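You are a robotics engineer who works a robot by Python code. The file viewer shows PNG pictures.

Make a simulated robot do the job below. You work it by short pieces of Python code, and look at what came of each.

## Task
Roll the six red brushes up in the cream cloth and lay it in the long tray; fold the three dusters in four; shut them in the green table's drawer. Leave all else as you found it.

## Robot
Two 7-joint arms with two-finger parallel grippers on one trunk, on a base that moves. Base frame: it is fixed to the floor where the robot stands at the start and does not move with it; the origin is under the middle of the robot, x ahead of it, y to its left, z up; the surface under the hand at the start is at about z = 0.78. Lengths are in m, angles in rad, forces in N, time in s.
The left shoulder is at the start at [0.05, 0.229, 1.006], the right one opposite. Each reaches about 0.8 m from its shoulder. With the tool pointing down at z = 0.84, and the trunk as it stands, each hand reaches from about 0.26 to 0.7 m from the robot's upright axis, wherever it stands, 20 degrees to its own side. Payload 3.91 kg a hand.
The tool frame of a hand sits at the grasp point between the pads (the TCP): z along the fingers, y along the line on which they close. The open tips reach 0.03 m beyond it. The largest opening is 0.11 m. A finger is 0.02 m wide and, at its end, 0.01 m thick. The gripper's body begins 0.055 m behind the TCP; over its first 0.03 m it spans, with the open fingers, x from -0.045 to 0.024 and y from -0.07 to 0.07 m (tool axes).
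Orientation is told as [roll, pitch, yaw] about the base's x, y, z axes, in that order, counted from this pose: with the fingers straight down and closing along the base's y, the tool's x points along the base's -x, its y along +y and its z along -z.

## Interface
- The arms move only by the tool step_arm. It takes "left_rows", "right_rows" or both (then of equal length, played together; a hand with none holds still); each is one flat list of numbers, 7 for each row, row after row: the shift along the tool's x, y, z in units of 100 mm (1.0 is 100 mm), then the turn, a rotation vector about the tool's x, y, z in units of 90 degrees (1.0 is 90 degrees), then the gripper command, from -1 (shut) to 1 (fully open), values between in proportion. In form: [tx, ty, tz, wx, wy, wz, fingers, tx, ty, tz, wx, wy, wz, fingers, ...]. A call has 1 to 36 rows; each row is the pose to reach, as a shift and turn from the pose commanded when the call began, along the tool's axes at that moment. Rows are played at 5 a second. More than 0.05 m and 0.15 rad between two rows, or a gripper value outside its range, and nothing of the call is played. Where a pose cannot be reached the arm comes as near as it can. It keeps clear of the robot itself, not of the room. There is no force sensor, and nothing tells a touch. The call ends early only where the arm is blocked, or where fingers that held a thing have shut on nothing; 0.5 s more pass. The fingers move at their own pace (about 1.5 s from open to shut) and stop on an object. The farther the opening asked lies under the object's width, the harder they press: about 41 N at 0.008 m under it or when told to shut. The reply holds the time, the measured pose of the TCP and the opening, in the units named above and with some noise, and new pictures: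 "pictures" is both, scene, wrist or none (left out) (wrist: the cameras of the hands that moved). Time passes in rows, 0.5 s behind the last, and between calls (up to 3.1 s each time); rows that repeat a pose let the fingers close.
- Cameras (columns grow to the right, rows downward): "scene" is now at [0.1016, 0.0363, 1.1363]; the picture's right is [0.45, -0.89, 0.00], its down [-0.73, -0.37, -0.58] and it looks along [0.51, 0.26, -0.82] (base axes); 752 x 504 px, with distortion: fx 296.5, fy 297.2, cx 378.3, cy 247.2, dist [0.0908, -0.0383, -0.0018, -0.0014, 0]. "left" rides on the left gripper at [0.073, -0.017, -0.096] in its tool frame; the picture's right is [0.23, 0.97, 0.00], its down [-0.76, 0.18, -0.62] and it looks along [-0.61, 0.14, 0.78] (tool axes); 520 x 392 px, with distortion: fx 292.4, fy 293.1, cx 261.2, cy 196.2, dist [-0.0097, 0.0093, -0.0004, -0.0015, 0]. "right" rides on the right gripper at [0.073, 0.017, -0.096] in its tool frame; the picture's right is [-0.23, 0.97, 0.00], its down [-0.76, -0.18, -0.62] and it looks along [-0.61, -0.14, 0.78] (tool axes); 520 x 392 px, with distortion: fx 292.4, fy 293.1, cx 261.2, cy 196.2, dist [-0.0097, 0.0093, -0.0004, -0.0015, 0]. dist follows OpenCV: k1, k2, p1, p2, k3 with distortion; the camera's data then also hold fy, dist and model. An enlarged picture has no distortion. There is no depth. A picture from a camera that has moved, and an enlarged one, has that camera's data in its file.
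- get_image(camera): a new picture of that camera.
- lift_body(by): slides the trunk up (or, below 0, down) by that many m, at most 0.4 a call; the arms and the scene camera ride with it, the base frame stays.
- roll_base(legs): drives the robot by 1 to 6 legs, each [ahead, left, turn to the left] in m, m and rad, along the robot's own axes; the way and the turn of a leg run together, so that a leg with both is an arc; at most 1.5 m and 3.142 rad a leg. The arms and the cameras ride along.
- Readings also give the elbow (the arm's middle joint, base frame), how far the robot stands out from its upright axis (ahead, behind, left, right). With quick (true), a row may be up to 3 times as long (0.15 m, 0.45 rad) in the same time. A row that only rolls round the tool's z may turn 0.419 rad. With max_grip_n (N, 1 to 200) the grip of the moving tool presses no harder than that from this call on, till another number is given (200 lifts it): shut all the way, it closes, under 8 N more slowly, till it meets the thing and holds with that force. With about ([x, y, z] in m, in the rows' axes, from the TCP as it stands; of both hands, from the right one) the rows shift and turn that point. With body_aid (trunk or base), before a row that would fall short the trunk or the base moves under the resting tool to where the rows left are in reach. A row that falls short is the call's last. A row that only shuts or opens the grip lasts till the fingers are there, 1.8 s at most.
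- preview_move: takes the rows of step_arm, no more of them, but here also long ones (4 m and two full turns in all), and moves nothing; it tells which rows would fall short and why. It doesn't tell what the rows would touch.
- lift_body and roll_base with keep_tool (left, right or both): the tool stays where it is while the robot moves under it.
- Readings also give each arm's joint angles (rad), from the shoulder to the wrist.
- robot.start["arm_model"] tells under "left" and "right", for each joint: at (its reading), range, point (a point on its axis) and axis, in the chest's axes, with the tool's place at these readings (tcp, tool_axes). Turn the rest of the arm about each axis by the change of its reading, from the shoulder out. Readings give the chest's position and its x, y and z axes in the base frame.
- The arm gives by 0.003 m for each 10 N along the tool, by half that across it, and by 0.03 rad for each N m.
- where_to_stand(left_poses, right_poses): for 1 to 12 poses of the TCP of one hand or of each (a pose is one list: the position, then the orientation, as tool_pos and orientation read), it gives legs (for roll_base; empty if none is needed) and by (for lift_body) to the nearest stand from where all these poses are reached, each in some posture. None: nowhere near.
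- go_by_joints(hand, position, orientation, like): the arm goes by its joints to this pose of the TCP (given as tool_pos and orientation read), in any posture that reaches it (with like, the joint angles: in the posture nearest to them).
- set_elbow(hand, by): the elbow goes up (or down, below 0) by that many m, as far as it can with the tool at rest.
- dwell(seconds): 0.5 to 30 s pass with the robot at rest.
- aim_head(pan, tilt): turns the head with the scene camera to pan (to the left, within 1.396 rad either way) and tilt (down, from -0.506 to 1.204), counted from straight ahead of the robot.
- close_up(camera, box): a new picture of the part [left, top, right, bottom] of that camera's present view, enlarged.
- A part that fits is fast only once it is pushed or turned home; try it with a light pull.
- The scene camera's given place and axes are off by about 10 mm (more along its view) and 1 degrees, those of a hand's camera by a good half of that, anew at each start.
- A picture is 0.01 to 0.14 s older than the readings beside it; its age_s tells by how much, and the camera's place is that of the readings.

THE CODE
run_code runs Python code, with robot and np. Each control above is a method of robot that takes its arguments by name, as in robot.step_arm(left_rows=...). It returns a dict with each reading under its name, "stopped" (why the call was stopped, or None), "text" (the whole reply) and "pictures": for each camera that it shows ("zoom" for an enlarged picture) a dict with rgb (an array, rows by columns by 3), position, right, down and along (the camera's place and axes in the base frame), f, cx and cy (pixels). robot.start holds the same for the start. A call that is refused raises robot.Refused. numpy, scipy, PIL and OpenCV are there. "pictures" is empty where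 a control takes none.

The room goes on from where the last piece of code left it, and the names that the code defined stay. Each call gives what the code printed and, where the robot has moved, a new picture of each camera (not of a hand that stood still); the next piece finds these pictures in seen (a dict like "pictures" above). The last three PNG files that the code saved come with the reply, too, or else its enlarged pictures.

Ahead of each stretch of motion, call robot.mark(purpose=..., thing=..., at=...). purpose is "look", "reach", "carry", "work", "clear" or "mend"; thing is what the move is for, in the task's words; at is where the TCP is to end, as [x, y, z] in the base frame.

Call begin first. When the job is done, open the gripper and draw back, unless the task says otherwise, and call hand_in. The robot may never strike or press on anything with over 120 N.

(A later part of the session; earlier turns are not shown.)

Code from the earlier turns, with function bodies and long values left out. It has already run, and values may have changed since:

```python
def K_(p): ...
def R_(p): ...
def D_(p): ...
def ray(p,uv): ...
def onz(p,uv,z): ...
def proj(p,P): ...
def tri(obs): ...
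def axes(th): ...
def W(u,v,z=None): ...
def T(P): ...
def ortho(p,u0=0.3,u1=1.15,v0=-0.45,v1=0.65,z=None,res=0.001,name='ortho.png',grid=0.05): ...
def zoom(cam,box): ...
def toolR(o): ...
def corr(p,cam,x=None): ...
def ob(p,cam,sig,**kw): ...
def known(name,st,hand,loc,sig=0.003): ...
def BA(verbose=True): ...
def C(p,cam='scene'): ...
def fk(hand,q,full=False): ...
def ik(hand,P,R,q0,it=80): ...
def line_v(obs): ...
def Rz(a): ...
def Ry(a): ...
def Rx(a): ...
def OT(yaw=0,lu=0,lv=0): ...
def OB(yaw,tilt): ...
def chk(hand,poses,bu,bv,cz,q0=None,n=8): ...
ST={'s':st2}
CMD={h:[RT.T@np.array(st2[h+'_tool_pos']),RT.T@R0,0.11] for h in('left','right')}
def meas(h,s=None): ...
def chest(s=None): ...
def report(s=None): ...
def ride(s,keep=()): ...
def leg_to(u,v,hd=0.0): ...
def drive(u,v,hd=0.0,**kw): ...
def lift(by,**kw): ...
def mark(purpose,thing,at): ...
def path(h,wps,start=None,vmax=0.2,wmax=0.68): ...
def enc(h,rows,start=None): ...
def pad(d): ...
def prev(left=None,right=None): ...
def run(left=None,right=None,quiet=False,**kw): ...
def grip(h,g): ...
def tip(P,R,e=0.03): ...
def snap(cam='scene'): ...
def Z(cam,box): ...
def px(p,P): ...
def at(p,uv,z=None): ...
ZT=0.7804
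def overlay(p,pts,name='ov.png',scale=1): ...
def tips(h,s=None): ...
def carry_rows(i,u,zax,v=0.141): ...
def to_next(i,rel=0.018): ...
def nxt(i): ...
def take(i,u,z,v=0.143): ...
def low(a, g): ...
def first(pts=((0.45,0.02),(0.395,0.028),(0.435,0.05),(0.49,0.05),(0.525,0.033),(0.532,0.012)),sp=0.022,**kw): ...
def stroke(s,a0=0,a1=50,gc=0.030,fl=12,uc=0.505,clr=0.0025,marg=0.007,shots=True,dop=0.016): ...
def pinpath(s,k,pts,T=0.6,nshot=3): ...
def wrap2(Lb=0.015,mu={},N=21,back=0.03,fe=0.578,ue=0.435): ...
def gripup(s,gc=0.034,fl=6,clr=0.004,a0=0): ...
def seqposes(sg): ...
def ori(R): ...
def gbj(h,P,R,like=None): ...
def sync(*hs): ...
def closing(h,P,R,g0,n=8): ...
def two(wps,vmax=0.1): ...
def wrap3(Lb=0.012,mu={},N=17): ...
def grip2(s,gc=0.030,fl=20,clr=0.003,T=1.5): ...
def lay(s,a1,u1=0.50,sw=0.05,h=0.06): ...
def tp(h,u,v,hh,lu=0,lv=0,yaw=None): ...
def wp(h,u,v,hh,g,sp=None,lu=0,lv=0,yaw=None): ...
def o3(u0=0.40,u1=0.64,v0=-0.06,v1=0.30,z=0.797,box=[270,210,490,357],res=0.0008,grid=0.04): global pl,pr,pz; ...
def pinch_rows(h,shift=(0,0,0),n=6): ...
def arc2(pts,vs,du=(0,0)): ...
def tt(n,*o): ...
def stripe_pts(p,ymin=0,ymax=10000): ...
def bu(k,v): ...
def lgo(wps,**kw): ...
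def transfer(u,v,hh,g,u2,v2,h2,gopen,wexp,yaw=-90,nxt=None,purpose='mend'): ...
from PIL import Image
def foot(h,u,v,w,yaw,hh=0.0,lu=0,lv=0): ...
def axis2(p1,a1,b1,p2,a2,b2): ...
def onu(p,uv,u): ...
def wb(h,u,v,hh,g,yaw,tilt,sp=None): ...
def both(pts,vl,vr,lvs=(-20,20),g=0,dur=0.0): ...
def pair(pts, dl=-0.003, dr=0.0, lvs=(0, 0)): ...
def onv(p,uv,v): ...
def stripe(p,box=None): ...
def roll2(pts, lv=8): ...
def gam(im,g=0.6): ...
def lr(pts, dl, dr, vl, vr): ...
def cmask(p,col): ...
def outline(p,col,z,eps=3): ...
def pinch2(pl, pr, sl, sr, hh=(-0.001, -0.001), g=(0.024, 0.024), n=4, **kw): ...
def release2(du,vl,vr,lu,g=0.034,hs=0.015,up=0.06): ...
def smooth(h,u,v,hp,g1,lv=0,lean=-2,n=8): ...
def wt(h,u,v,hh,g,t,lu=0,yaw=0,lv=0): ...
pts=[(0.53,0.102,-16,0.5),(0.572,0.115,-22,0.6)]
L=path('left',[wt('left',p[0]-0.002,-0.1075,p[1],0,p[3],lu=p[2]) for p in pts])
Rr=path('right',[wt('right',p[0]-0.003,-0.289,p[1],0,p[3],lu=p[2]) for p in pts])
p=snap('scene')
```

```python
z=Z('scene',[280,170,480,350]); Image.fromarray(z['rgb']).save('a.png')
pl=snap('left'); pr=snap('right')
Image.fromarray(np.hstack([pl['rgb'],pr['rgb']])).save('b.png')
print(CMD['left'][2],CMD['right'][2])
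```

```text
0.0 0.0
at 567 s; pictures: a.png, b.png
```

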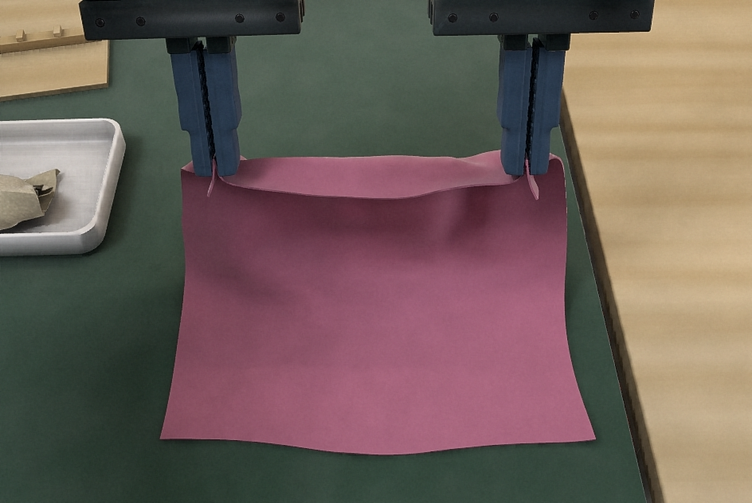

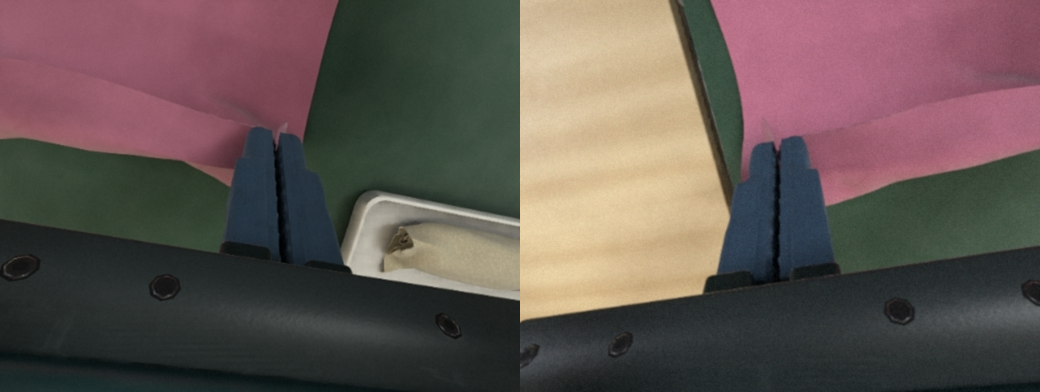

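```python
mark('work','pink duster',[0.4645,-0.1075,ZT+0.045])
L=path('left',[wt('left',0.530,-0.1075,0.100,0,0.6,lu=-18),wt('left',0.490,-0.1075,0.062,0,0.6,lu=-10),wt('left',0.468,-0.1075,0.018,0,0.7,lu=-2)])
R=path('right',[wt('right',0.530,-0.289,0.100,0,0.6,lu=-18),wt('right',0.490,-0.2885,0.062,0,0.6,lu=-10),wt('right',0.467,-0.288,0.018,0,0.7,lu=-2)])
if prev(L,R):
    run(L,R)
    z=Z('scene',[280,200,480,350]); Image.fromarray(z['rgb']).save('a.png')
    pl=snap('left'); pr=snap('right')
    Image.fromarray(np.hstack([pl['rgb'],pr['rgb']])).save('b.png')
    ortho(z,0.40,0.66,-0.37,-0.02,res=0.0004,name='c.png')
```

```text
10 rows: every row is in reach
left tcp [ 0.4686 -0.1071  0.8302] tip [ 0.4676 -0.1072  0.8002] err mm [-0.4  0.4 -0.7] deg [-0.1 -0.1 -0.1] w 0.002 q [ 1.47  0.58 -1.74  2.    1.43 -1.4   1.44]
right tcp [ 0.4675 -0.2885  0.8264] tip [ 0.4663 -0.2885  0.7964] err mm [-0.5 -0.5 -1. ] deg [-0.   0.2  0.2] w 0.0024 q [ 1.42  0.57 -1.7   1.99  1.4  -1.43  1.43]
chest [ 0.099  -0.1989  1.1061] t 569.1
at 569 s; pictures: scene, right, left, a.png, b.png, c.png
```

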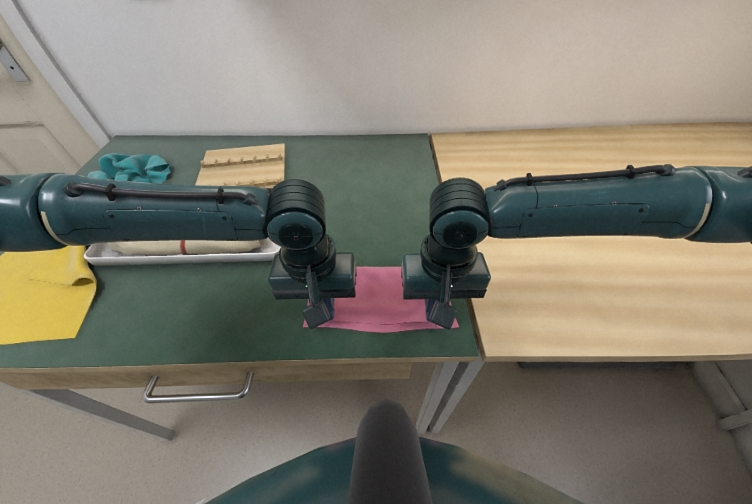

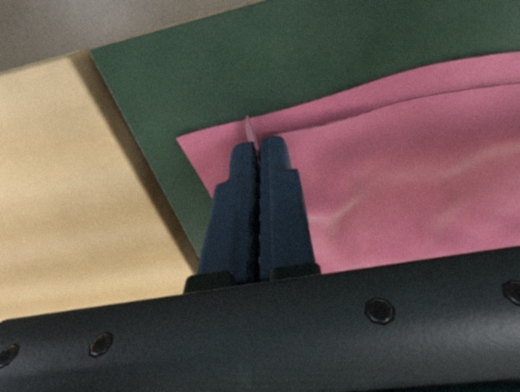

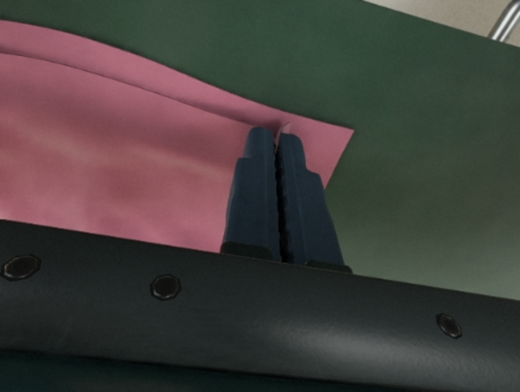

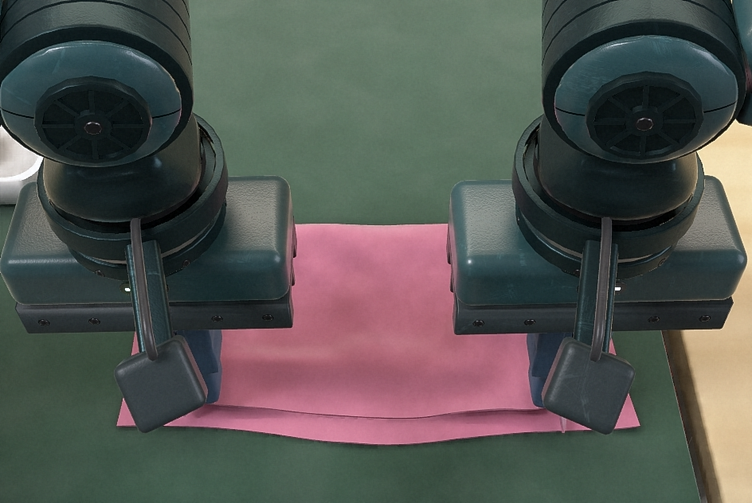

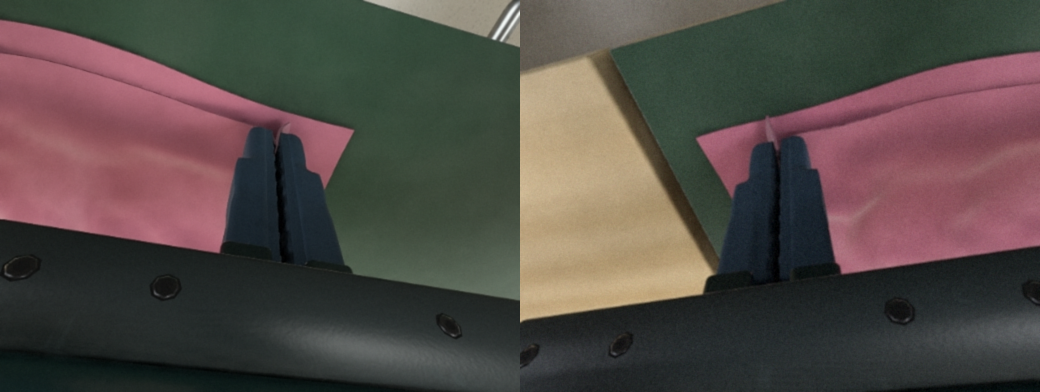

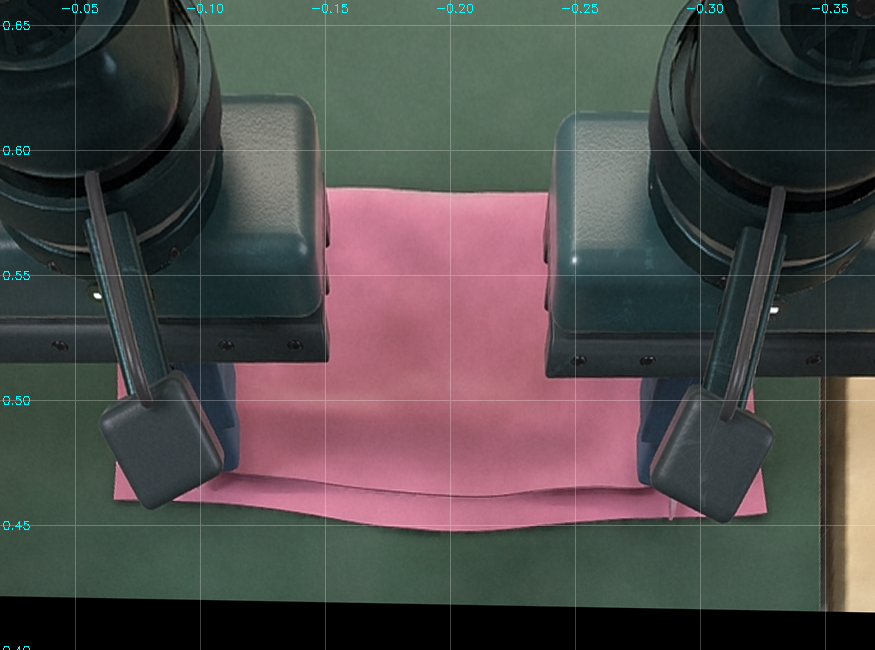

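```python
mark('work','pink duster',[0.4695,-0.0875,ZT+0.03])
def lay_open(h,u,v,sg,g1=0.040,hp=0.0,n=6,up=0.05):
    rows=path(h,[wt(h,u,v,hp,0,0.7)])
    for i in range(1,n+1):
        g=g1*i/n; rows.append(wp(h,u,v+sg*g/2,hp,g,yaw=0))
    return rows
L=lay_open('left',0.4695,-0.1075,+1); R=lay_open('right',0.4675,-0.288,-1)
L+= [L[-1]]; R+=[R[-1]]
run(L,R)
pl=snap('left'); pr=snap('right')
Image.fromarray(np.hstack([pl['rgb'],pr['rgb']])).save('b.png')
```

```text
left tcp [ 0.4693 -0.0888  0.814 ] tip [ 0.4694 -0.089   0.784 ] err mm [-0.2 -1.3  1.1] deg [-0.3 -0.1  0.2] w 0.0398 q [ 1.44  0.64 -1.77  2.03  1.35 -1.37  1.43]
right tcp [ 0.468  -0.3063  0.8108] tip [ 0.468  -0.3061  0.7808] err mm [0.5 1.7 1.4] deg [0.3 0.1 0. ] w 0.0394 q [ 1.39  0.64 -1.73  2.02  1.33 -1.4   1.42]
chest [ 0.0985 -0.1989  1.1061] t 571.6
at 572 s; pictures: scene, right, left, b.png
```

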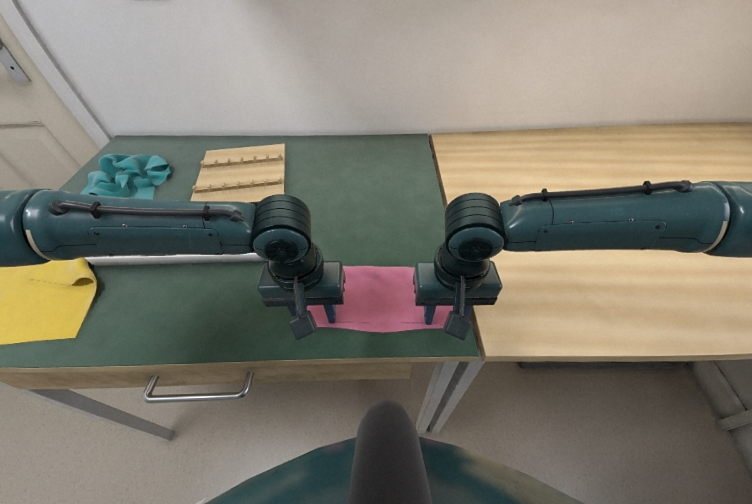

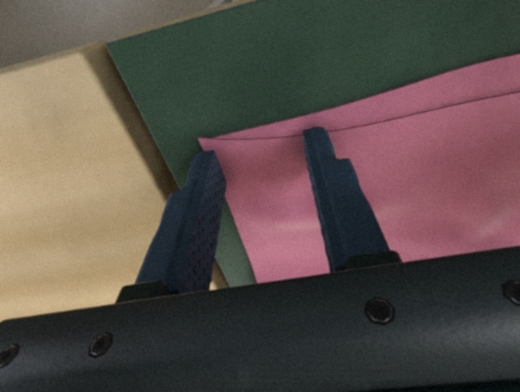

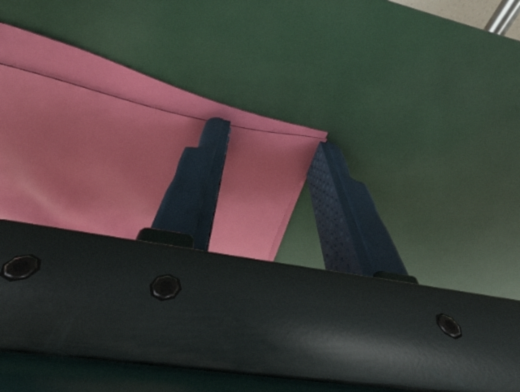

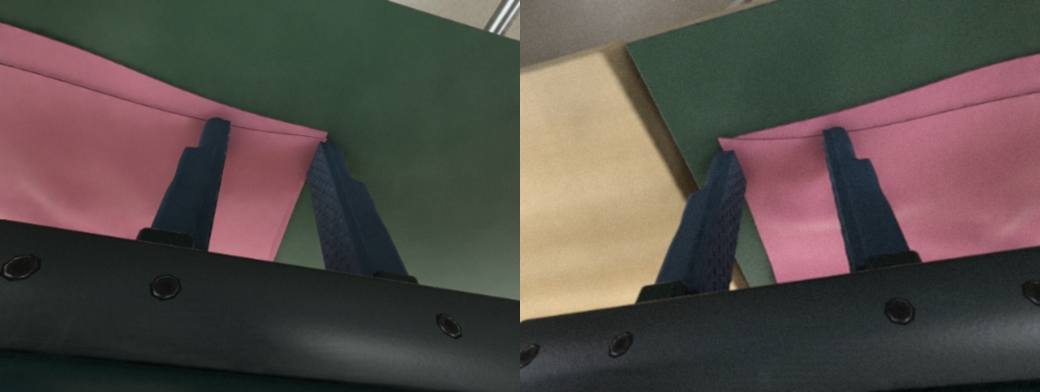

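```python
am=robot.start['arm_model']
print([ (j['range']) for j in am['left']['joints']] if 'joints' in am['left'] else am['left'].keys())
def plan_mid(far):
    if far=='left':
        L=path('left',[wt('left',0.4695,-0.0875,0.03,0.040,0.4),wt('left',0.52,-0.06,0.07,0.036,1.6,yaw=-60),wt('left',0.58,-0.11,0.07,0.036,1.6,yaw=-125,lu=-3),wt('left',0.572,-0.195,0.04,0.036,1.6,yaw=-180,lu=-6),wt('left',0.572,-0.195,0.0,0.036,0.6,yaw=-180,lu=-6)])
        R=path('right',[wt('right',0.4675,-0.308,0.03,0.040,0.4),wt('right',0.45,-0.30,0.05,0.036,3.2),wt('right',0.452,-0.195,0.04,0.036,1.6,lu=6),wt('right',0.452,-0.195,0.0,0.036,0.6,lu=6)])
    else:
        R=path('right',[wt('right',0.4675,-0.308,0.03,0.040,0.4),wt('right',0.52,-0.33,0.07,0.036,1.6,yaw=60),wt('right',0.58,-0.28,0.07,0.036,1.6,yaw=125,lu=-3),wt('right',0.572,-0.195,0.04,0.036,1.6,yaw=180,lu=-6),wt('right',0.572,-0.195,0.0,0.036,0.6,yaw=180,lu=-6)])
        L=path('left',[wt('left',0.4695,-0.0875,0.03,0.040,0.4),wt('left',0.45,-0.09,0.05,0.036,3.2),wt('left',0.452,-0.195,0.04,0.036,1.6,lu=6),wt('left',0.452,-0.195,0.0,0.036,0.6,lu=6)])
    return L,R
for f in ('left','right'):
    prev(*plan_mid(f))
```

```text
dict_keys(['at', 'range', 'point', 'axis', 'slides', 'tcp', 'tool_axes'])
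29 rows: every row is in reach
29 rows: every row is in reach
at 572 s; pictures: scene
```

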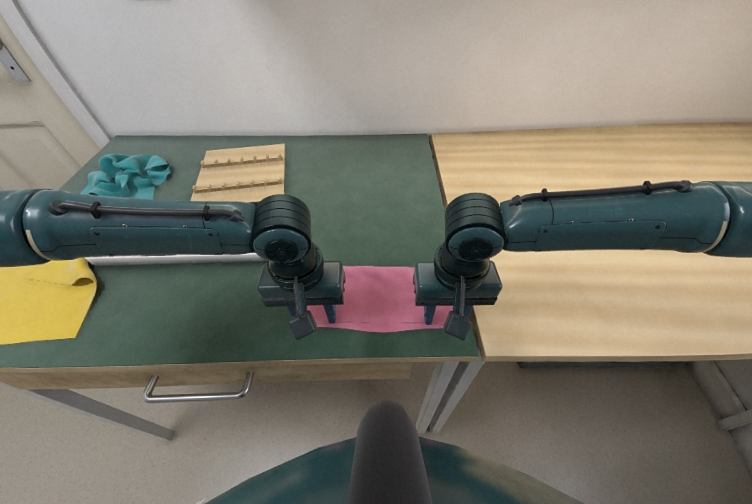

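```python
print(am['left']['range'])
st2=ST['s']
def seq(far,vm=-0.195,vs=-0.18,lean=40):
    near='right' if far=='left' else 'left'; sg=1 if far=='left' else -1
    F=[tp(far,0.52,vm+sg*0.13,0.07,0,0,-sg*60),tp(far,0.58,vm+sg*0.08,0.07,-3,0,-sg*125),tp(far,0.572,vm,0,-6,0,-sg*180),tp(far,0.572,vm,0.13,-6,0,-sg*180),
       tp(far,0.52,vs+sg*0.06,0.13,0,-sg*6,-sg*90),tp(far,0.45,vs+sg*0.06,0.07,lean*0.6,-sg*6,-sg*90),tp(far,0.398,vs+sg*0.06,0.01,lean,-sg*6,-sg*90)]
    N=[tp(near,0.452,vm,0,6,0,0),tp(near,0.452,vm,0.13,6,0,0),tp(near,0.52,vs-sg*0.06,0.13,0,sg*6,sg*90),tp(near,0.45,vs-sg*0.06,0.07,lean*0.6,sg*6,sg*90),tp(near,0.398,vs-sg*0.06,0.01,lean,sg*6,sg*90)]
    return F,N
for bu in (0.099,0.03,0.0):
  for far in ('left',):
    F,N=seq(far)
    print('base',bu,far)
    for e,q in chk(far,F,bu,-0.199,1.106): print('  F',e,q)
    for e,q in chk('right' if far=='left' else 'left',N,bu,-0.199,1.106): print('  N',e,q)
# preview whole sequence from present stand
F,N=seq('left')
L=path('left',[(P,R,0.03,('t',1.5)) for P,R in F]); R_=path('right',[(N[0][0]+[0,-0.11,0.05],N[0][1],0.03,('t',3.0))]+[(P,R,0.03,('t',1.5)) for P,R in N])
prev(L,R_)
```

```text
[[-1.15192, 2.96706], [-0.40143, 2.56563], [-2.56563, 2.56563], [0.03491, 2.51327], [-2.86234, 2.86234], [-2.00713, 2.00713], [-3.00197, 3.00197]]
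base 0.099 left
  F 0.0 [ 1.6   0.68 -1.71  1.91  1.55 -1.45  0.19]
  F 0.0 [ 1.58  0.43 -1.68  1.54  1.63 -1.48 -1.08]
  F 0.0 [ 1.44  0.17 -1.72  1.3   1.59 -1.42 -2.02]
  F 0.0 [ 1.64  0.2  -1.59  1.36  1.74 -1.62 -1.98]
  F 0.0 [ 1.71  0.59 -1.65  1.88  1.71 -1.43 -0.29]
  F 0.0 [ 1.63  0.6  -1.86  2.42  0.98 -1.4   0.36]
  F 0.0078 [ 1.56  0.2  -2.33  2.49  0.43 -1.67  1.  ]
  N 0.0 [ 1.37  0.27 -1.73  1.93  1.21 -1.45  1.71]
  N 0.0 [ 1.58  0.28 -1.51  1.99  1.5  -1.64  1.71]
  N 0.0 [ 1.55  0.47 -1.47  1.82  1.6  -1.56 -0.22]
  N 0.0 [ 1.47  0.47 -1.71  2.34  0.95 -1.54  0.35]
  N 0.0 [ 1.27  0.27 -2.07  2.43  0.35 -1.83  0.7 ]
base 0.03 left
  F 0.0 [ 1.59  0.57 -1.7   1.61  1.58 -1.45 -0.01]
  F 0.0 [ 1.56  0.29 -1.66  1.16  1.64 -1.51 -1.32]
  F 0.0 [ 1.42  0.01 -1.68  0.86  1.61 -1.46 -2.3 ]
  F 0.0 [ 1.63  0.05 -1.59  0.94  1.71 -1.66 -2.25]
  F 0.0 [ 1.67  0.49 -1.62  1.58  1.71 -1.47 -0.49]
  F 0.0 [ 1.61  0.62 -1.81  2.2   1.04 -1.3   0.13]
  F 0.0 [ 1.39  0.52 -2.05  2.38  0.36 -1.54  0.53]
  N 0.0 [ 1.39  0.26 -1.71  1.7   1.27 -1.4   1.49]
  N 0.0 [ 1.6   0.27 -1.53  1.76  1.5  -1.6   1.48]
  N 0.0 [ 1.57  0.38 -1.49  1.52  1.61 -1.55 -0.44]
  N 0.0 [ 1.49  0.5  -1.69  2.13  1.   -1.41  0.14]
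  N 0.0 [ 1.31  0.4  -1.96  2.29  0.39 -1.62  0.51]
base 0.0 left
  F 0.0 [ 1.58  0.51 -1.69  1.46  1.59 -1.46 -0.1 ]
  F 0.0 [ 1.55  0.2  -1.66  0.94  1.64 -1.52 -1.44]
  F 0.0 [ 1.41 -0.12 -1.67  0.54  1.62 -1.48 -2.48]
  F 0.0 [ 1.63 -0.07 -1.59  0.66  1.7  -1.68 -2.41]
  F 0.0 [ 1.65  0.44 -1.61  1.43  1.7  -1.49 -0.58]
  F 0.0 [ 1.6   0.61 -1.79  2.09  1.06 -1.27  0.04]
  F 0.0 [ 1.39  0.56 -2.    2.3   0.39 -1.46  0.45]
  N 0.0 [ 1.4   0.23 -1.7   1.58  1.29 -1.39  1.39]
  N 0.0 [ 1.6   0.25 -1.54  1.64  1.5  -1.59  1.39]
  N 0.0 [ 1.57  0.33 -1.5   1.36  1.61 -1.55 -0.54]
  N 0.0 [ 1.5   0.5  -1.68  2.02  1.02 -1.37  0.06]
  N 0.0 [ 1.32  0.43 -1.92  2.22  0.41 -1.53  0.44]
75 rows: left hand would fall short: row 34, 35, 36 (row 34: joint 4 at its end (1 is at the shoulder); short by 0.012 m and 0.035 rad; the last pose is in reach with the trunk moved by 0.05 m; with body_aid the robot looks for a place from which the rows are in reach)
right hand would fall short: row 36 (row 36: the arm would meet the robot's body; short by 0.006 m and 0.017 rad; the last pose is in reach with the trunk moved by 0.05 m; with body_aid the robot looks for a place from which the rows are in reach)
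at 572 s; pictures: scene
```

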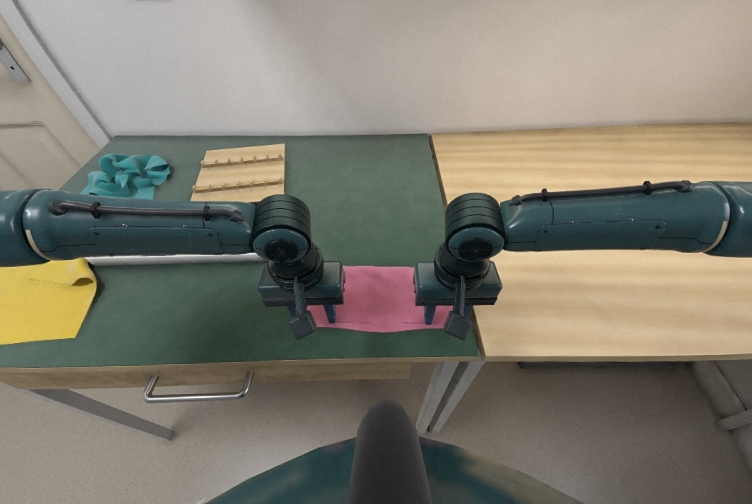

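```python
mark('clear','pink duster',[0.48,-0.07,ZT+0.09])
L=path('left',[wt('left',0.4695,-0.0875,0.02,0.040,0.4),wt('left',0.53,-0.035,0.07,0.036,1.2,yaw=-40)])
R=path('right',[wt('right',0.4675,-0.308,0.02,0.040,0.4),wt('right',0.51,-0.32,0.07,0.036,1.2)])
run(L,R,quiet=True)
mark('reach','pink duster',[0.46,-0.035,ZT+0.10])
drive(0.03,-0.199)
z=Z('scene',[290,190,470,320]); Image.fromarray(z['rgb']).save('a.png')
ortho(z,0.38,0.66,-0.37,-0.02,res=0.0004,name='c.png')
print(outline(z,'pink',ZT+0.002,2))
```

```text
left tcp [ 0.4616 -0.0351  0.8819] tip [ 0.4616 -0.0353  0.8519] err mm [-0.3  0.7 -1.1] deg [-0.3 -0.1  0.2] w 0.0371 q [ 1.59  0.76 -1.7   1.9   1.54 -1.45  0.44]
right tcp [ 0.441  -0.3211  0.8783] tip [ 0.4409 -0.3211  0.8483] err mm [-0.4 -0.3 -1.2] deg [ 0.   0.3 -0.1] w 0.0371 q [ 1.53  0.66 -1.64  1.93  1.51 -1.49  1.28]
chest [ 0.0304 -0.199   1.1057] t 575.0
Traceback (most recent call last):
  File "code236", line 7, in <module>
    z=Z('scene',[290,190,470,320]); Image.fromarray(z['rgb']).save('a.png')
  File "code14", line 79, in Z
    def Z(cam,box): return C(zoom(cam,box),cam)
                           ~^^^^^^^^^^^^^^^^^^^
  File "code9", line 6, in C
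    def C(p,cam='scene'): return corr(p,cam)
                                 ~~~~^^^^^^^
  File "code8", line 9, in corr
    R=R_(p); U,_,Vt=np.linalg.svd(R); R=U@Vt
TypeError: 'list' object is not callable
at 575 s; pictures: scene, right, left, 777_zoom.png
```

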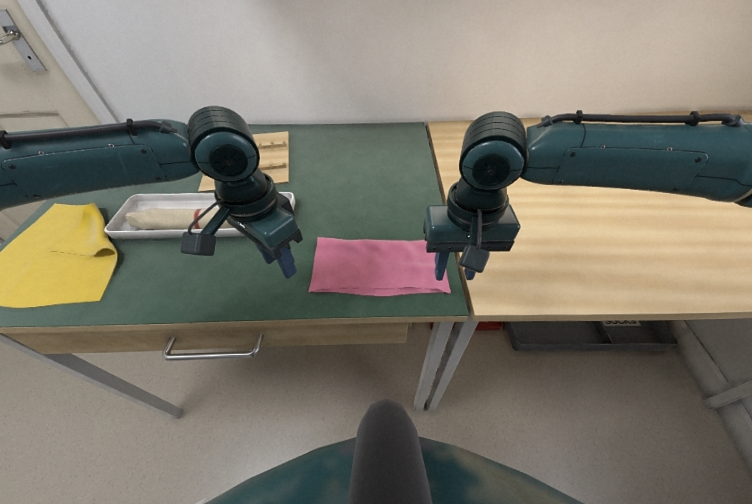

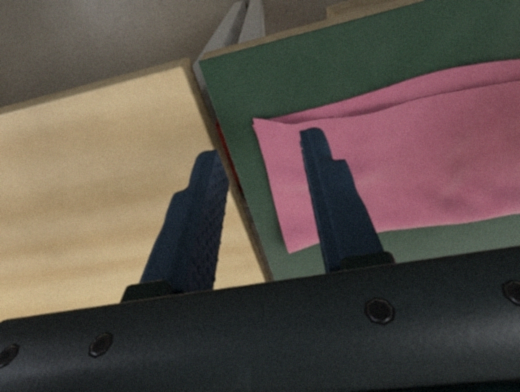

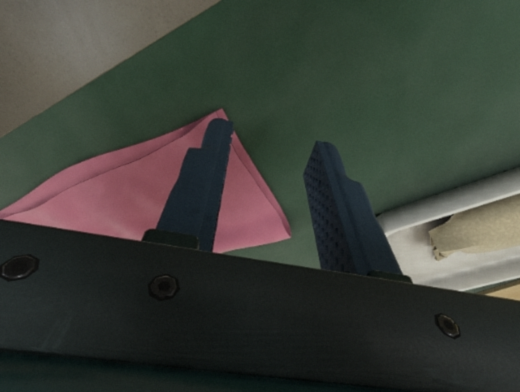

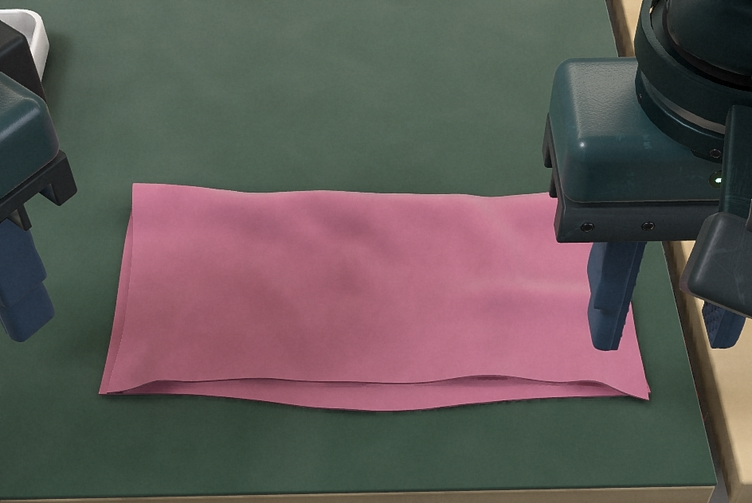

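```python
def R_(p): return np.array([p['right'],p['down'],p['along']],float)
z=Z('scene',[290,215,470,335]); Image.fromarray(z['rgb']).save('a.png')
ortho(z,0.38,0.66,-0.37,-0.02,res=0.0004,name='c.png')
print(outline(z,'pink',ZT+0.002,2))
pr=snap('right'); pl=snap('left')
print(outline(pr,'pink',ZT+0.002,2)); print(outline(pl,'pink',ZT+0.002,2))
```

```text
[((112, 97), [0.5931, -0.0659]), ((111, 125), [0.574, -0.0677]), ((104, 153), [0.5558, -0.0665]), ((92, 244), [0.5011, -0.0678]), ((76, 317), [0.4617, -0.066]), ((77, 323), [0.4586, -0.0669]), ((88, 323), [0.4585, -0.0717]), ((92, 320), [0.46, -0.0732]), ((191, 323), [0.4574, -0.1168]), ((296, 336), [0.4497, -0.1628]), ((356, 340), [0.4471, -0.1887]), ((415, 340), [0.4465, -0.2141]), ((501, 330), [0.4506, -0.2514]), ((613, 324), [0.4524, -0.3]), ((652, 324), [0.452, -0.3168]), ((670, 328), [0.4498, -0.3242]), ((672, 317), [0.4554, -0.3261]), ((666, 303), [0.4626, -0.3247]), ((652, 225), [0.5052, -0.3255]), ((649, 226), [0.5047, -0.324]), ((637, 273), [0.4788, -0.3145]), ((624, 276), [0.4773, -0.3085]), ((615, 274), [0.4785, -0.3046]), ((610, 269), [0.4812, -0.3028]), ((604, 239), [0.4978, -0.3024]), ((608, 214), [0.5121, -0.3062]), ((604, 180), [0.5323, -0.3071]), ((609, 158), [0.5458, -0.3113]), ((571, 157), [0.547, -0.2932]), ((573, 110), [0.5774, -0.2978]), ((566, 110), [0.5775, -0.2943]), ((563, 105), [0.5809, -0.2932]), ((517, 109), [0.5789, -0.27]), ((368, 106), [0.5831, -0.1957]), ((339, 103), [0.5856, -0.1811]), ((242, 106), [0.5849, -0.1323]), ((166, 96), [0.5929, -0.0933])]
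[((519, 58), [0.4475, -0.1622]), ((437, 70), [0.4433, -0.2088]), ((318, 107), [0.4498, -0.2828]), ((268, 119), [0.4504, -0.317]), ((253, 118), [0.4474, -0.3268]), ((252, 127), [0.4536, -0.3291]), ((264, 161), [0.4822, -0.3272]), ((287, 250), [0.5842, -0.3283]), ((295, 251), [0.5874, -0.321]), ((319, 241), [0.5787, -0.2969]), ((300, 145), [0.4751, -0.2988]), ((300, 132), [0.4649, -0.2972]), ((313, 127), [0.4633, -0.2878]), ((324, 133), [0.4696, -0.2809]), ((332, 159), [0.4921, -0.2773]), ((343, 159), [0.494, -0.2692]), ((347, 163), [0.4982, -0.2665]), ((356, 191), [0.5268, -0.2609]), ((375, 231), [0.577, -0.2458]), ((468, 222), [0.5842, -0.1658]), ((519, 212), [0.5815, -0.1257])]
[((226, 115), [0.4651, -0.068]), ((219, 109), [0.4593, -0.0701]), ((163, 135), [0.4579, -0.1168]), ((71, 165), [0.4466, -0.1977]), ((1, 209), [0.452, -0.2903]), ((0, 219), [0.4594, -0.3026]), ((141, 240), [0.5375, -0.2064]), ((146, 230), [0.5289, -0.1929]), ((156, 227), [0.5299, -0.182]), ((178, 178), [0.4938, -0.1301]), ((187, 150), [0.4758, -0.1084]), ((190, 147), [0.4747, -0.1049]), ((199, 148), [0.4784, -0.0994]), ((208, 123), [0.4646, -0.0824]), ((214, 118), [0.4633, -0.0766]), ((226, 119), [0.4676, -0.0695])]
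at 575 s; pictures: a.png, c.png
```

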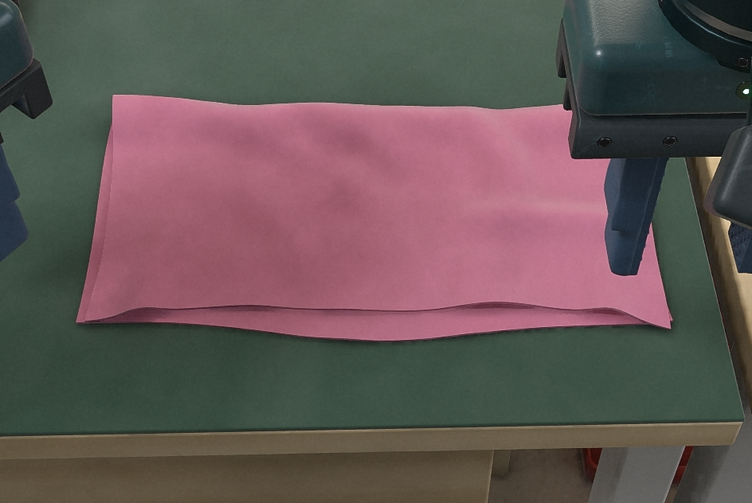

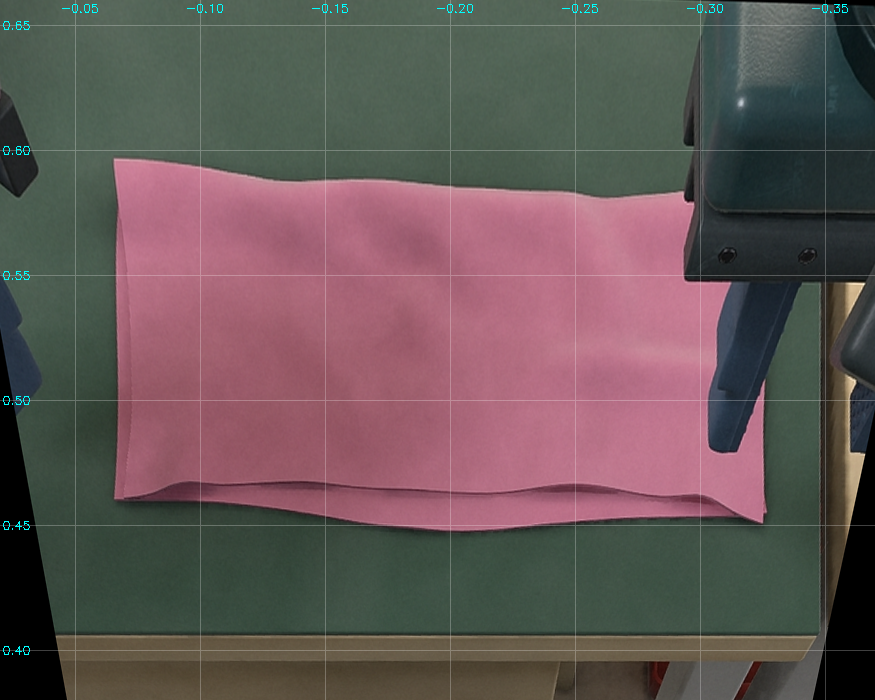

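```python
mark('reach','pink duster',[0.569,-0.197,ZT+0.03])
L=path('left',[wt('left',0.555,-0.07,0.06,0.036,1.6,yaw=-100,lu=-2),wt('left',0.585,-0.15,0.04,0.036,1.4,yaw=-152,lu=-4),wt('left',0.568,-0.197,0.014,0.036,0.9,yaw=-180,lu=-5)])
R=path('right',[wt('right',0.435,-0.28,0.05,0.036,2.0,lu=3),wt('right',0.453,-0.197,0.014,0.036,1.9,lu=5)])
if prev(L,R):
    run(L,R)
    z=Z('scene',[320,215,450,315]); Image.fromarray(z['rgb']).save('a.png')
    pl=snap('left'); pr=snap('right')
    Image.fromarray(np.hstack([Z('left',[150,40,410,240])['rgb'],Z('right',[130,40,390,240])['rgb']])).save('b.png')
```

```text
20 rows: every row is in reach
left tcp [ 0.57   -0.1961  0.8264] tip [ 0.5675 -0.1964  0.7965] err mm [-0.6  0.9 -0.4] deg [-0.4 -0.2 -0. ] w 0.0371 q [ 1.44  0.05 -1.68  0.95  1.6  -1.45 -2.24]
right tcp [ 0.4498 -0.1972  0.822 ] tip [ 0.4522 -0.1971  0.7921] err mm [-0.6 -0.2 -1.3] deg [ 0.2  0.4 -0.2] w 0.0371 q [ 1.42  0.26 -1.7   1.7   1.32 -1.41  1.47]
chest [ 0.0302 -0.1988  1.1065] t 579.6
at 580 s; pictures: scene, right, left, a.png, b.png
```

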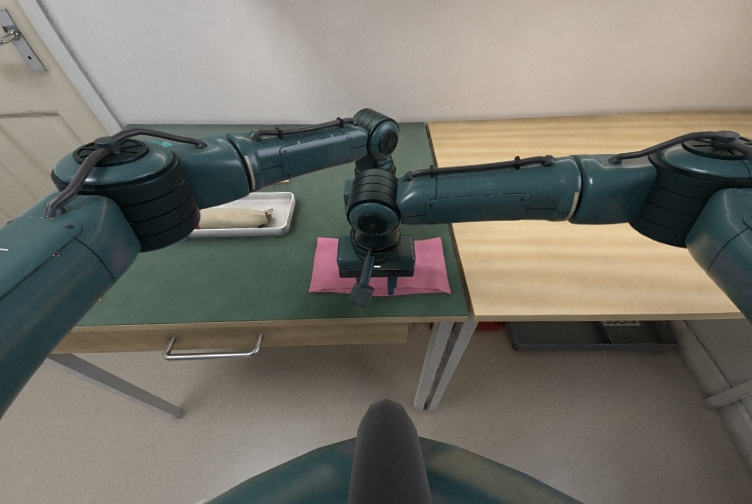

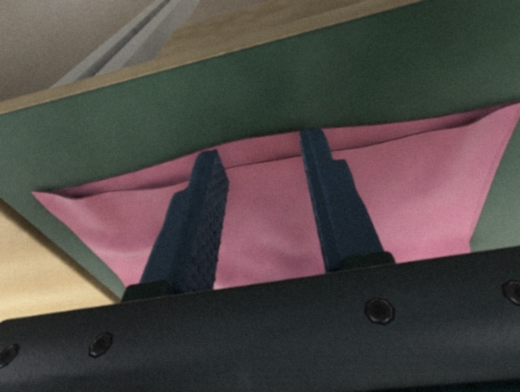

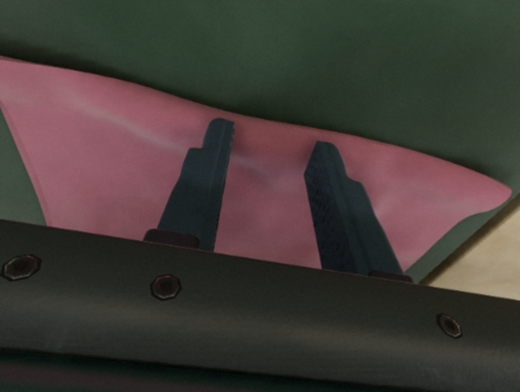

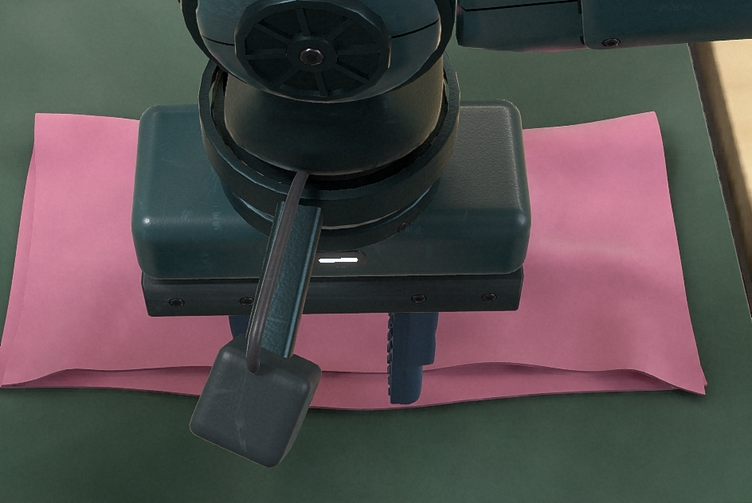

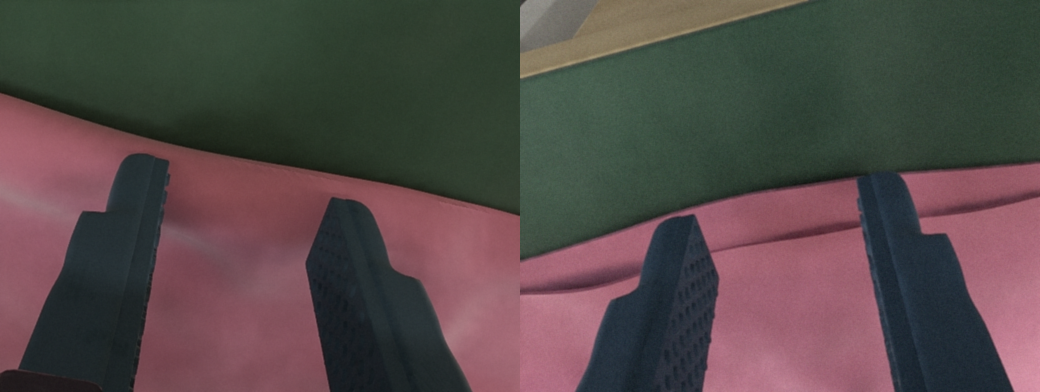

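```python
mark('reach','pink duster',[0.568,-0.197,ZT+0.03])
L=path('left',[wt('left',0.568,-0.197,-0.002,0.036,0.8,yaw=-180,lu=-4)])
R=path('right',[wt('right',0.4545,-0.197,-0.003,0.036,0.8,lu=1)])
if prev(L,R):
    run(L,R)
    run(pinch_rows('left',(0,0.0006,0),6),pinch_rows('right',(0,0.0006,0),6))
    pl=snap('left'); pr=snap('right')
    Image.fromarray(np.hstack([Z('left',[150,40,410,240])['rgb'],Z('right',[130,40,390,240])['rgb']])).save('b.png')
```

```text
4 rows: every row is in reach
left tcp [ 0.5699 -0.1964  0.8139] tip [ 0.5678 -0.1965  0.784 ] err mm [-0.2  0.6  3.1] deg [-0.1 -0.1  0. ] w 0.036 q [ 1.42  0.05 -1.68  0.95  1.58 -1.43 -2.24]
right tcp [ 0.4524 -0.1978  0.8101] tip [ 0.4528 -0.1979  0.7801] err mm [-1.6 -0.8  3.7] deg [-0.1  0.1 -0.4] w 0.0343 q [ 1.39  0.25 -1.7   1.62  1.37 -1.41  1.4 ]
chest [ 0.0291 -0.1993  1.1067] t 581.0
left tcp [ 0.5698 -0.1953  0.8138] tip [ 0.5677 -0.1954  0.7839] err mm [-0.3  1.1  3. ] deg [-0.2  0.   0. ] w 0.002 q [ 1.42  0.05 -1.68  0.95  1.58 -1.43 -2.24]
right tcp [ 0.4535 -0.1953  0.8098] tip [ 0.4539 -0.1952  0.7798] err mm [-0.5  1.1  3.4] deg [0.1 0.1 0.2] w 0.0017 q [ 1.39  0.24 -1.69  1.61  1.37 -1.41  1.4 ]
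chest [ 0.0292 -0.1989  1.1066] t 584.2
at 585 s; pictures: scene, right, left, b.png
```

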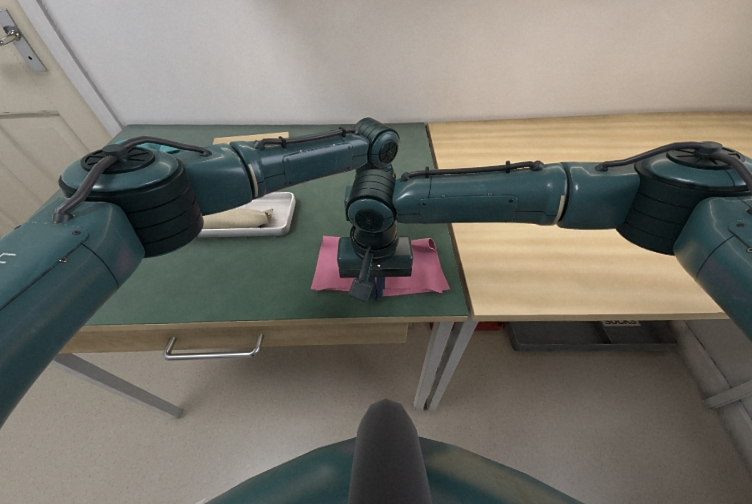

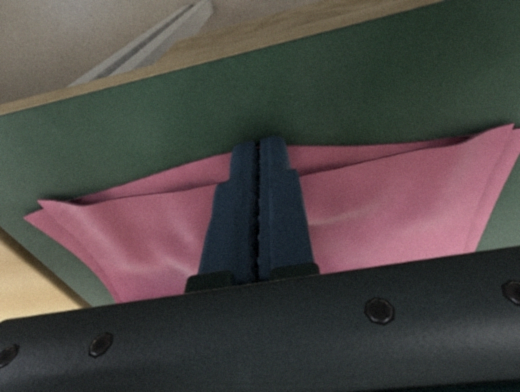

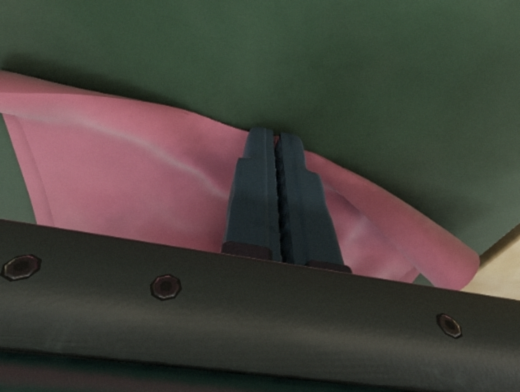

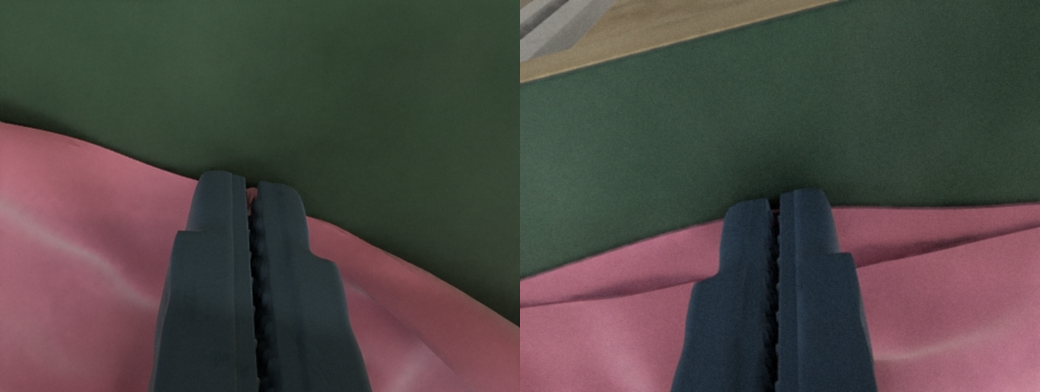

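```python
mark('work','pink duster',[0.568,-0.197,ZT+0.06])
L=path('left',[wt('left',0.568,-0.1964,0.03,0,0.8,yaw=-180,lu=-4)])
R=path('right',[wt('right',0.4545,-0.1964,0.03,0,0.8,lu=2)])
run(L,R)
z=Z('scene',[305,225,460,325]); Image.fromarray(z['rgb']).save('a.png')
Image.fromarray(np.hstack([Z('left',[130,40,430,280])['rgb'],Z('right',[110,40,410,280])['rgb']])).save('b.png')
```

```text
left tcp [ 0.5703 -0.1955  0.8431] tip [ 0.5682 -0.1956  0.8132] err mm [0.2 0.9 0.3] deg [-0.2  0.   0. ] w 0.002 q [ 1.47  0.07 -1.65  0.99  1.59 -1.48 -2.22]
right tcp [ 0.4526 -0.1964  0.8379] tip [ 0.4534 -0.1964  0.8079] err mm [-0.9 -0.  -1.5] deg [ 0.   0.5 -0.3] w 0.0017 q [ 1.43  0.26 -1.66  1.66  1.4  -1.46  1.42]
chest [ 0.0304 -0.1988  1.1065] t 586.1
at 586 s; pictures: scene, right, left, a.png, b.png
```

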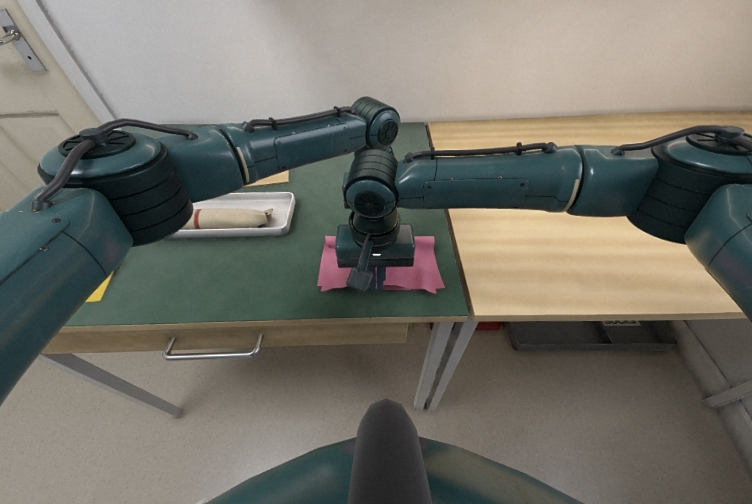

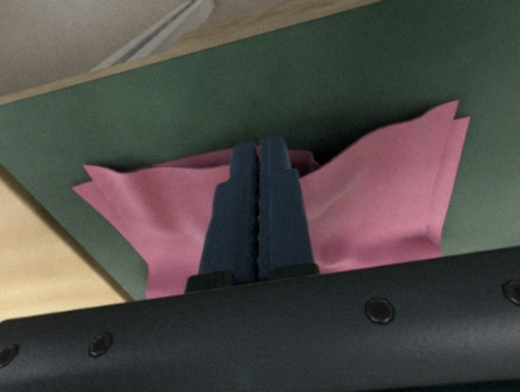

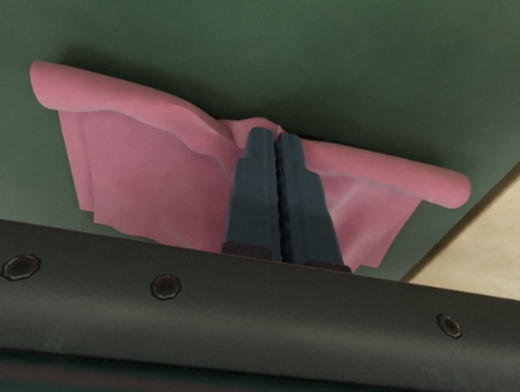

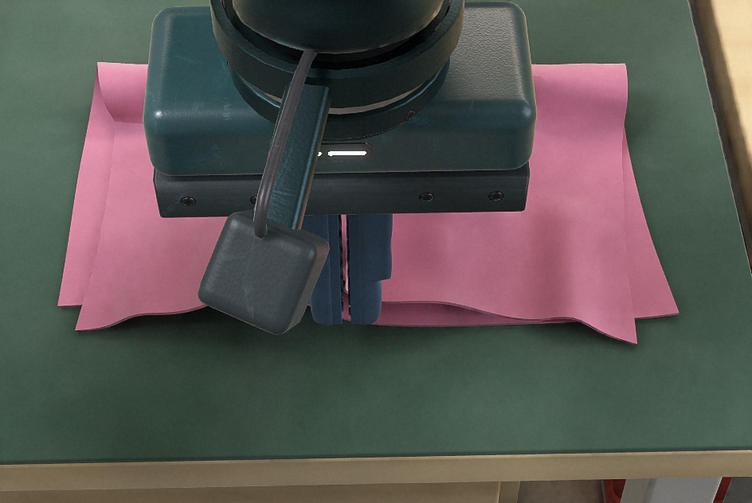

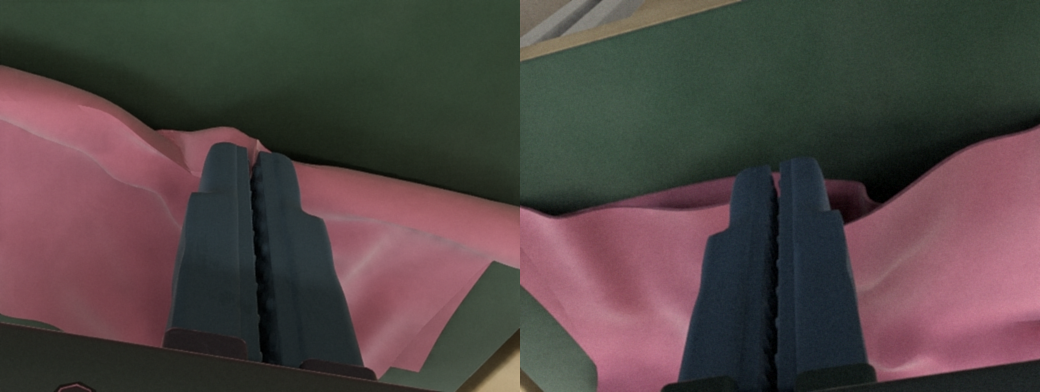

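```python
for n,uv in dict(bl=(58,305),br=(678,314),tl=(76,330),tr=(636,344),fl=(97,62),fr=(626,65),bm=(430,326)).items(): print(n,at(z,uv,ZT+0.002).round(4))
z2=Z('scene',[345,270,425,310]); Image.fromarray(gam(z2['rgb']) if callable(gam) else z2['rgb']).save('a.png')
zr=Z('right',[150,110,370,220]); Image.fromarray(gam(zr['rgb'])).save('b.png')
zl=Z('left',[170,80,390,200]); Image.fromarray(gam(zl['rgb'])).save('c.png')
```

```text
bl [ 0.4716 -0.0804  0.7824]
br [ 0.4617 -0.3163  0.7824]
tl [ 0.4601 -0.0886  0.7824]
tr [ 0.4489 -0.2986  0.7824]
fl [ 0.5991 -0.0821  0.7824]
fr [ 0.5904 -0.3141  0.7824]
bm [ 0.4586 -0.2224  0.7824]
at 586 s; pictures: a.png, b.png, c.png
```

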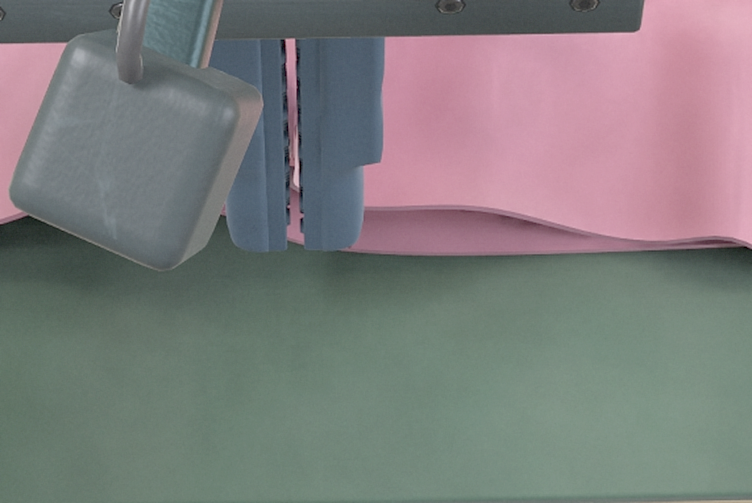

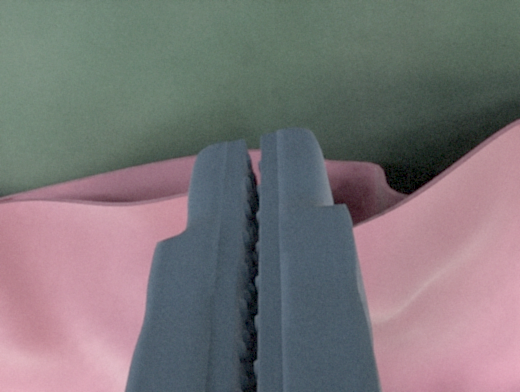

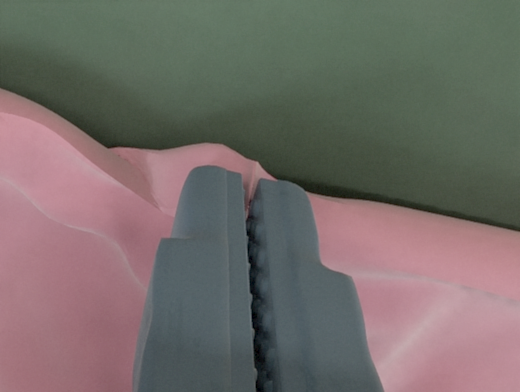

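```python
mark('mend','pink duster',[0.471,-0.197,ZT+0.03])
L=path('left',[wt('left',0.580,-0.1964,0.001,0,1.0,yaw=-180,lu=-4)])
R=path('right',[wt('right',0.4715,-0.1964,0.0,0,1.0,lu=2)])
R+= [wp('right',0.4715,-0.1964+0.0002*i,0.0,0.036*i/5,lu=2,yaw=0) for i in range(1,6)]
R+=[R[-1]]
R+=path('right',[wt('right',0.4715,-0.196,0.012,0.036,0.4,lu=4),wt('right',0.455,-0.196,0.014,0.036,0.6,lu=9)],start=R[-1])
if prev(L,R):
    run(L,R)
    z=Z('scene',[305,225,460,325]); Image.fromarray(z['rgb']).save('a.png')
    zr=Z('right',[130,70,390,240]); Image.fromarray(gam(zr['rgb'])).save('b.png')
```

```text
16 rows: every row is in reach
left tcp [ 0.5824 -0.196   0.8148] tip [ 0.5803 -0.1962  0.7849] err mm [0.3 0.4 1. ] deg [-0.3  0.   0. ] w 0.002 q [ 1.42  0.02 -1.66  0.86  1.57 -1.44 -2.3 ]
right tcp [ 0.4496 -0.1959  0.8219] tip [ 0.454  -0.1959  0.7922] err mm [-0.7  0.1 -1.1] deg [-0.   0.5  0.2] w 0.0357 q [ 1.43  0.26 -1.72  1.74  1.25 -1.4   1.52]
chest [ 0.0301 -0.199   1.1055] t 590.4
at 590 s; pictures: scene, right, left, a.png, b.png
```

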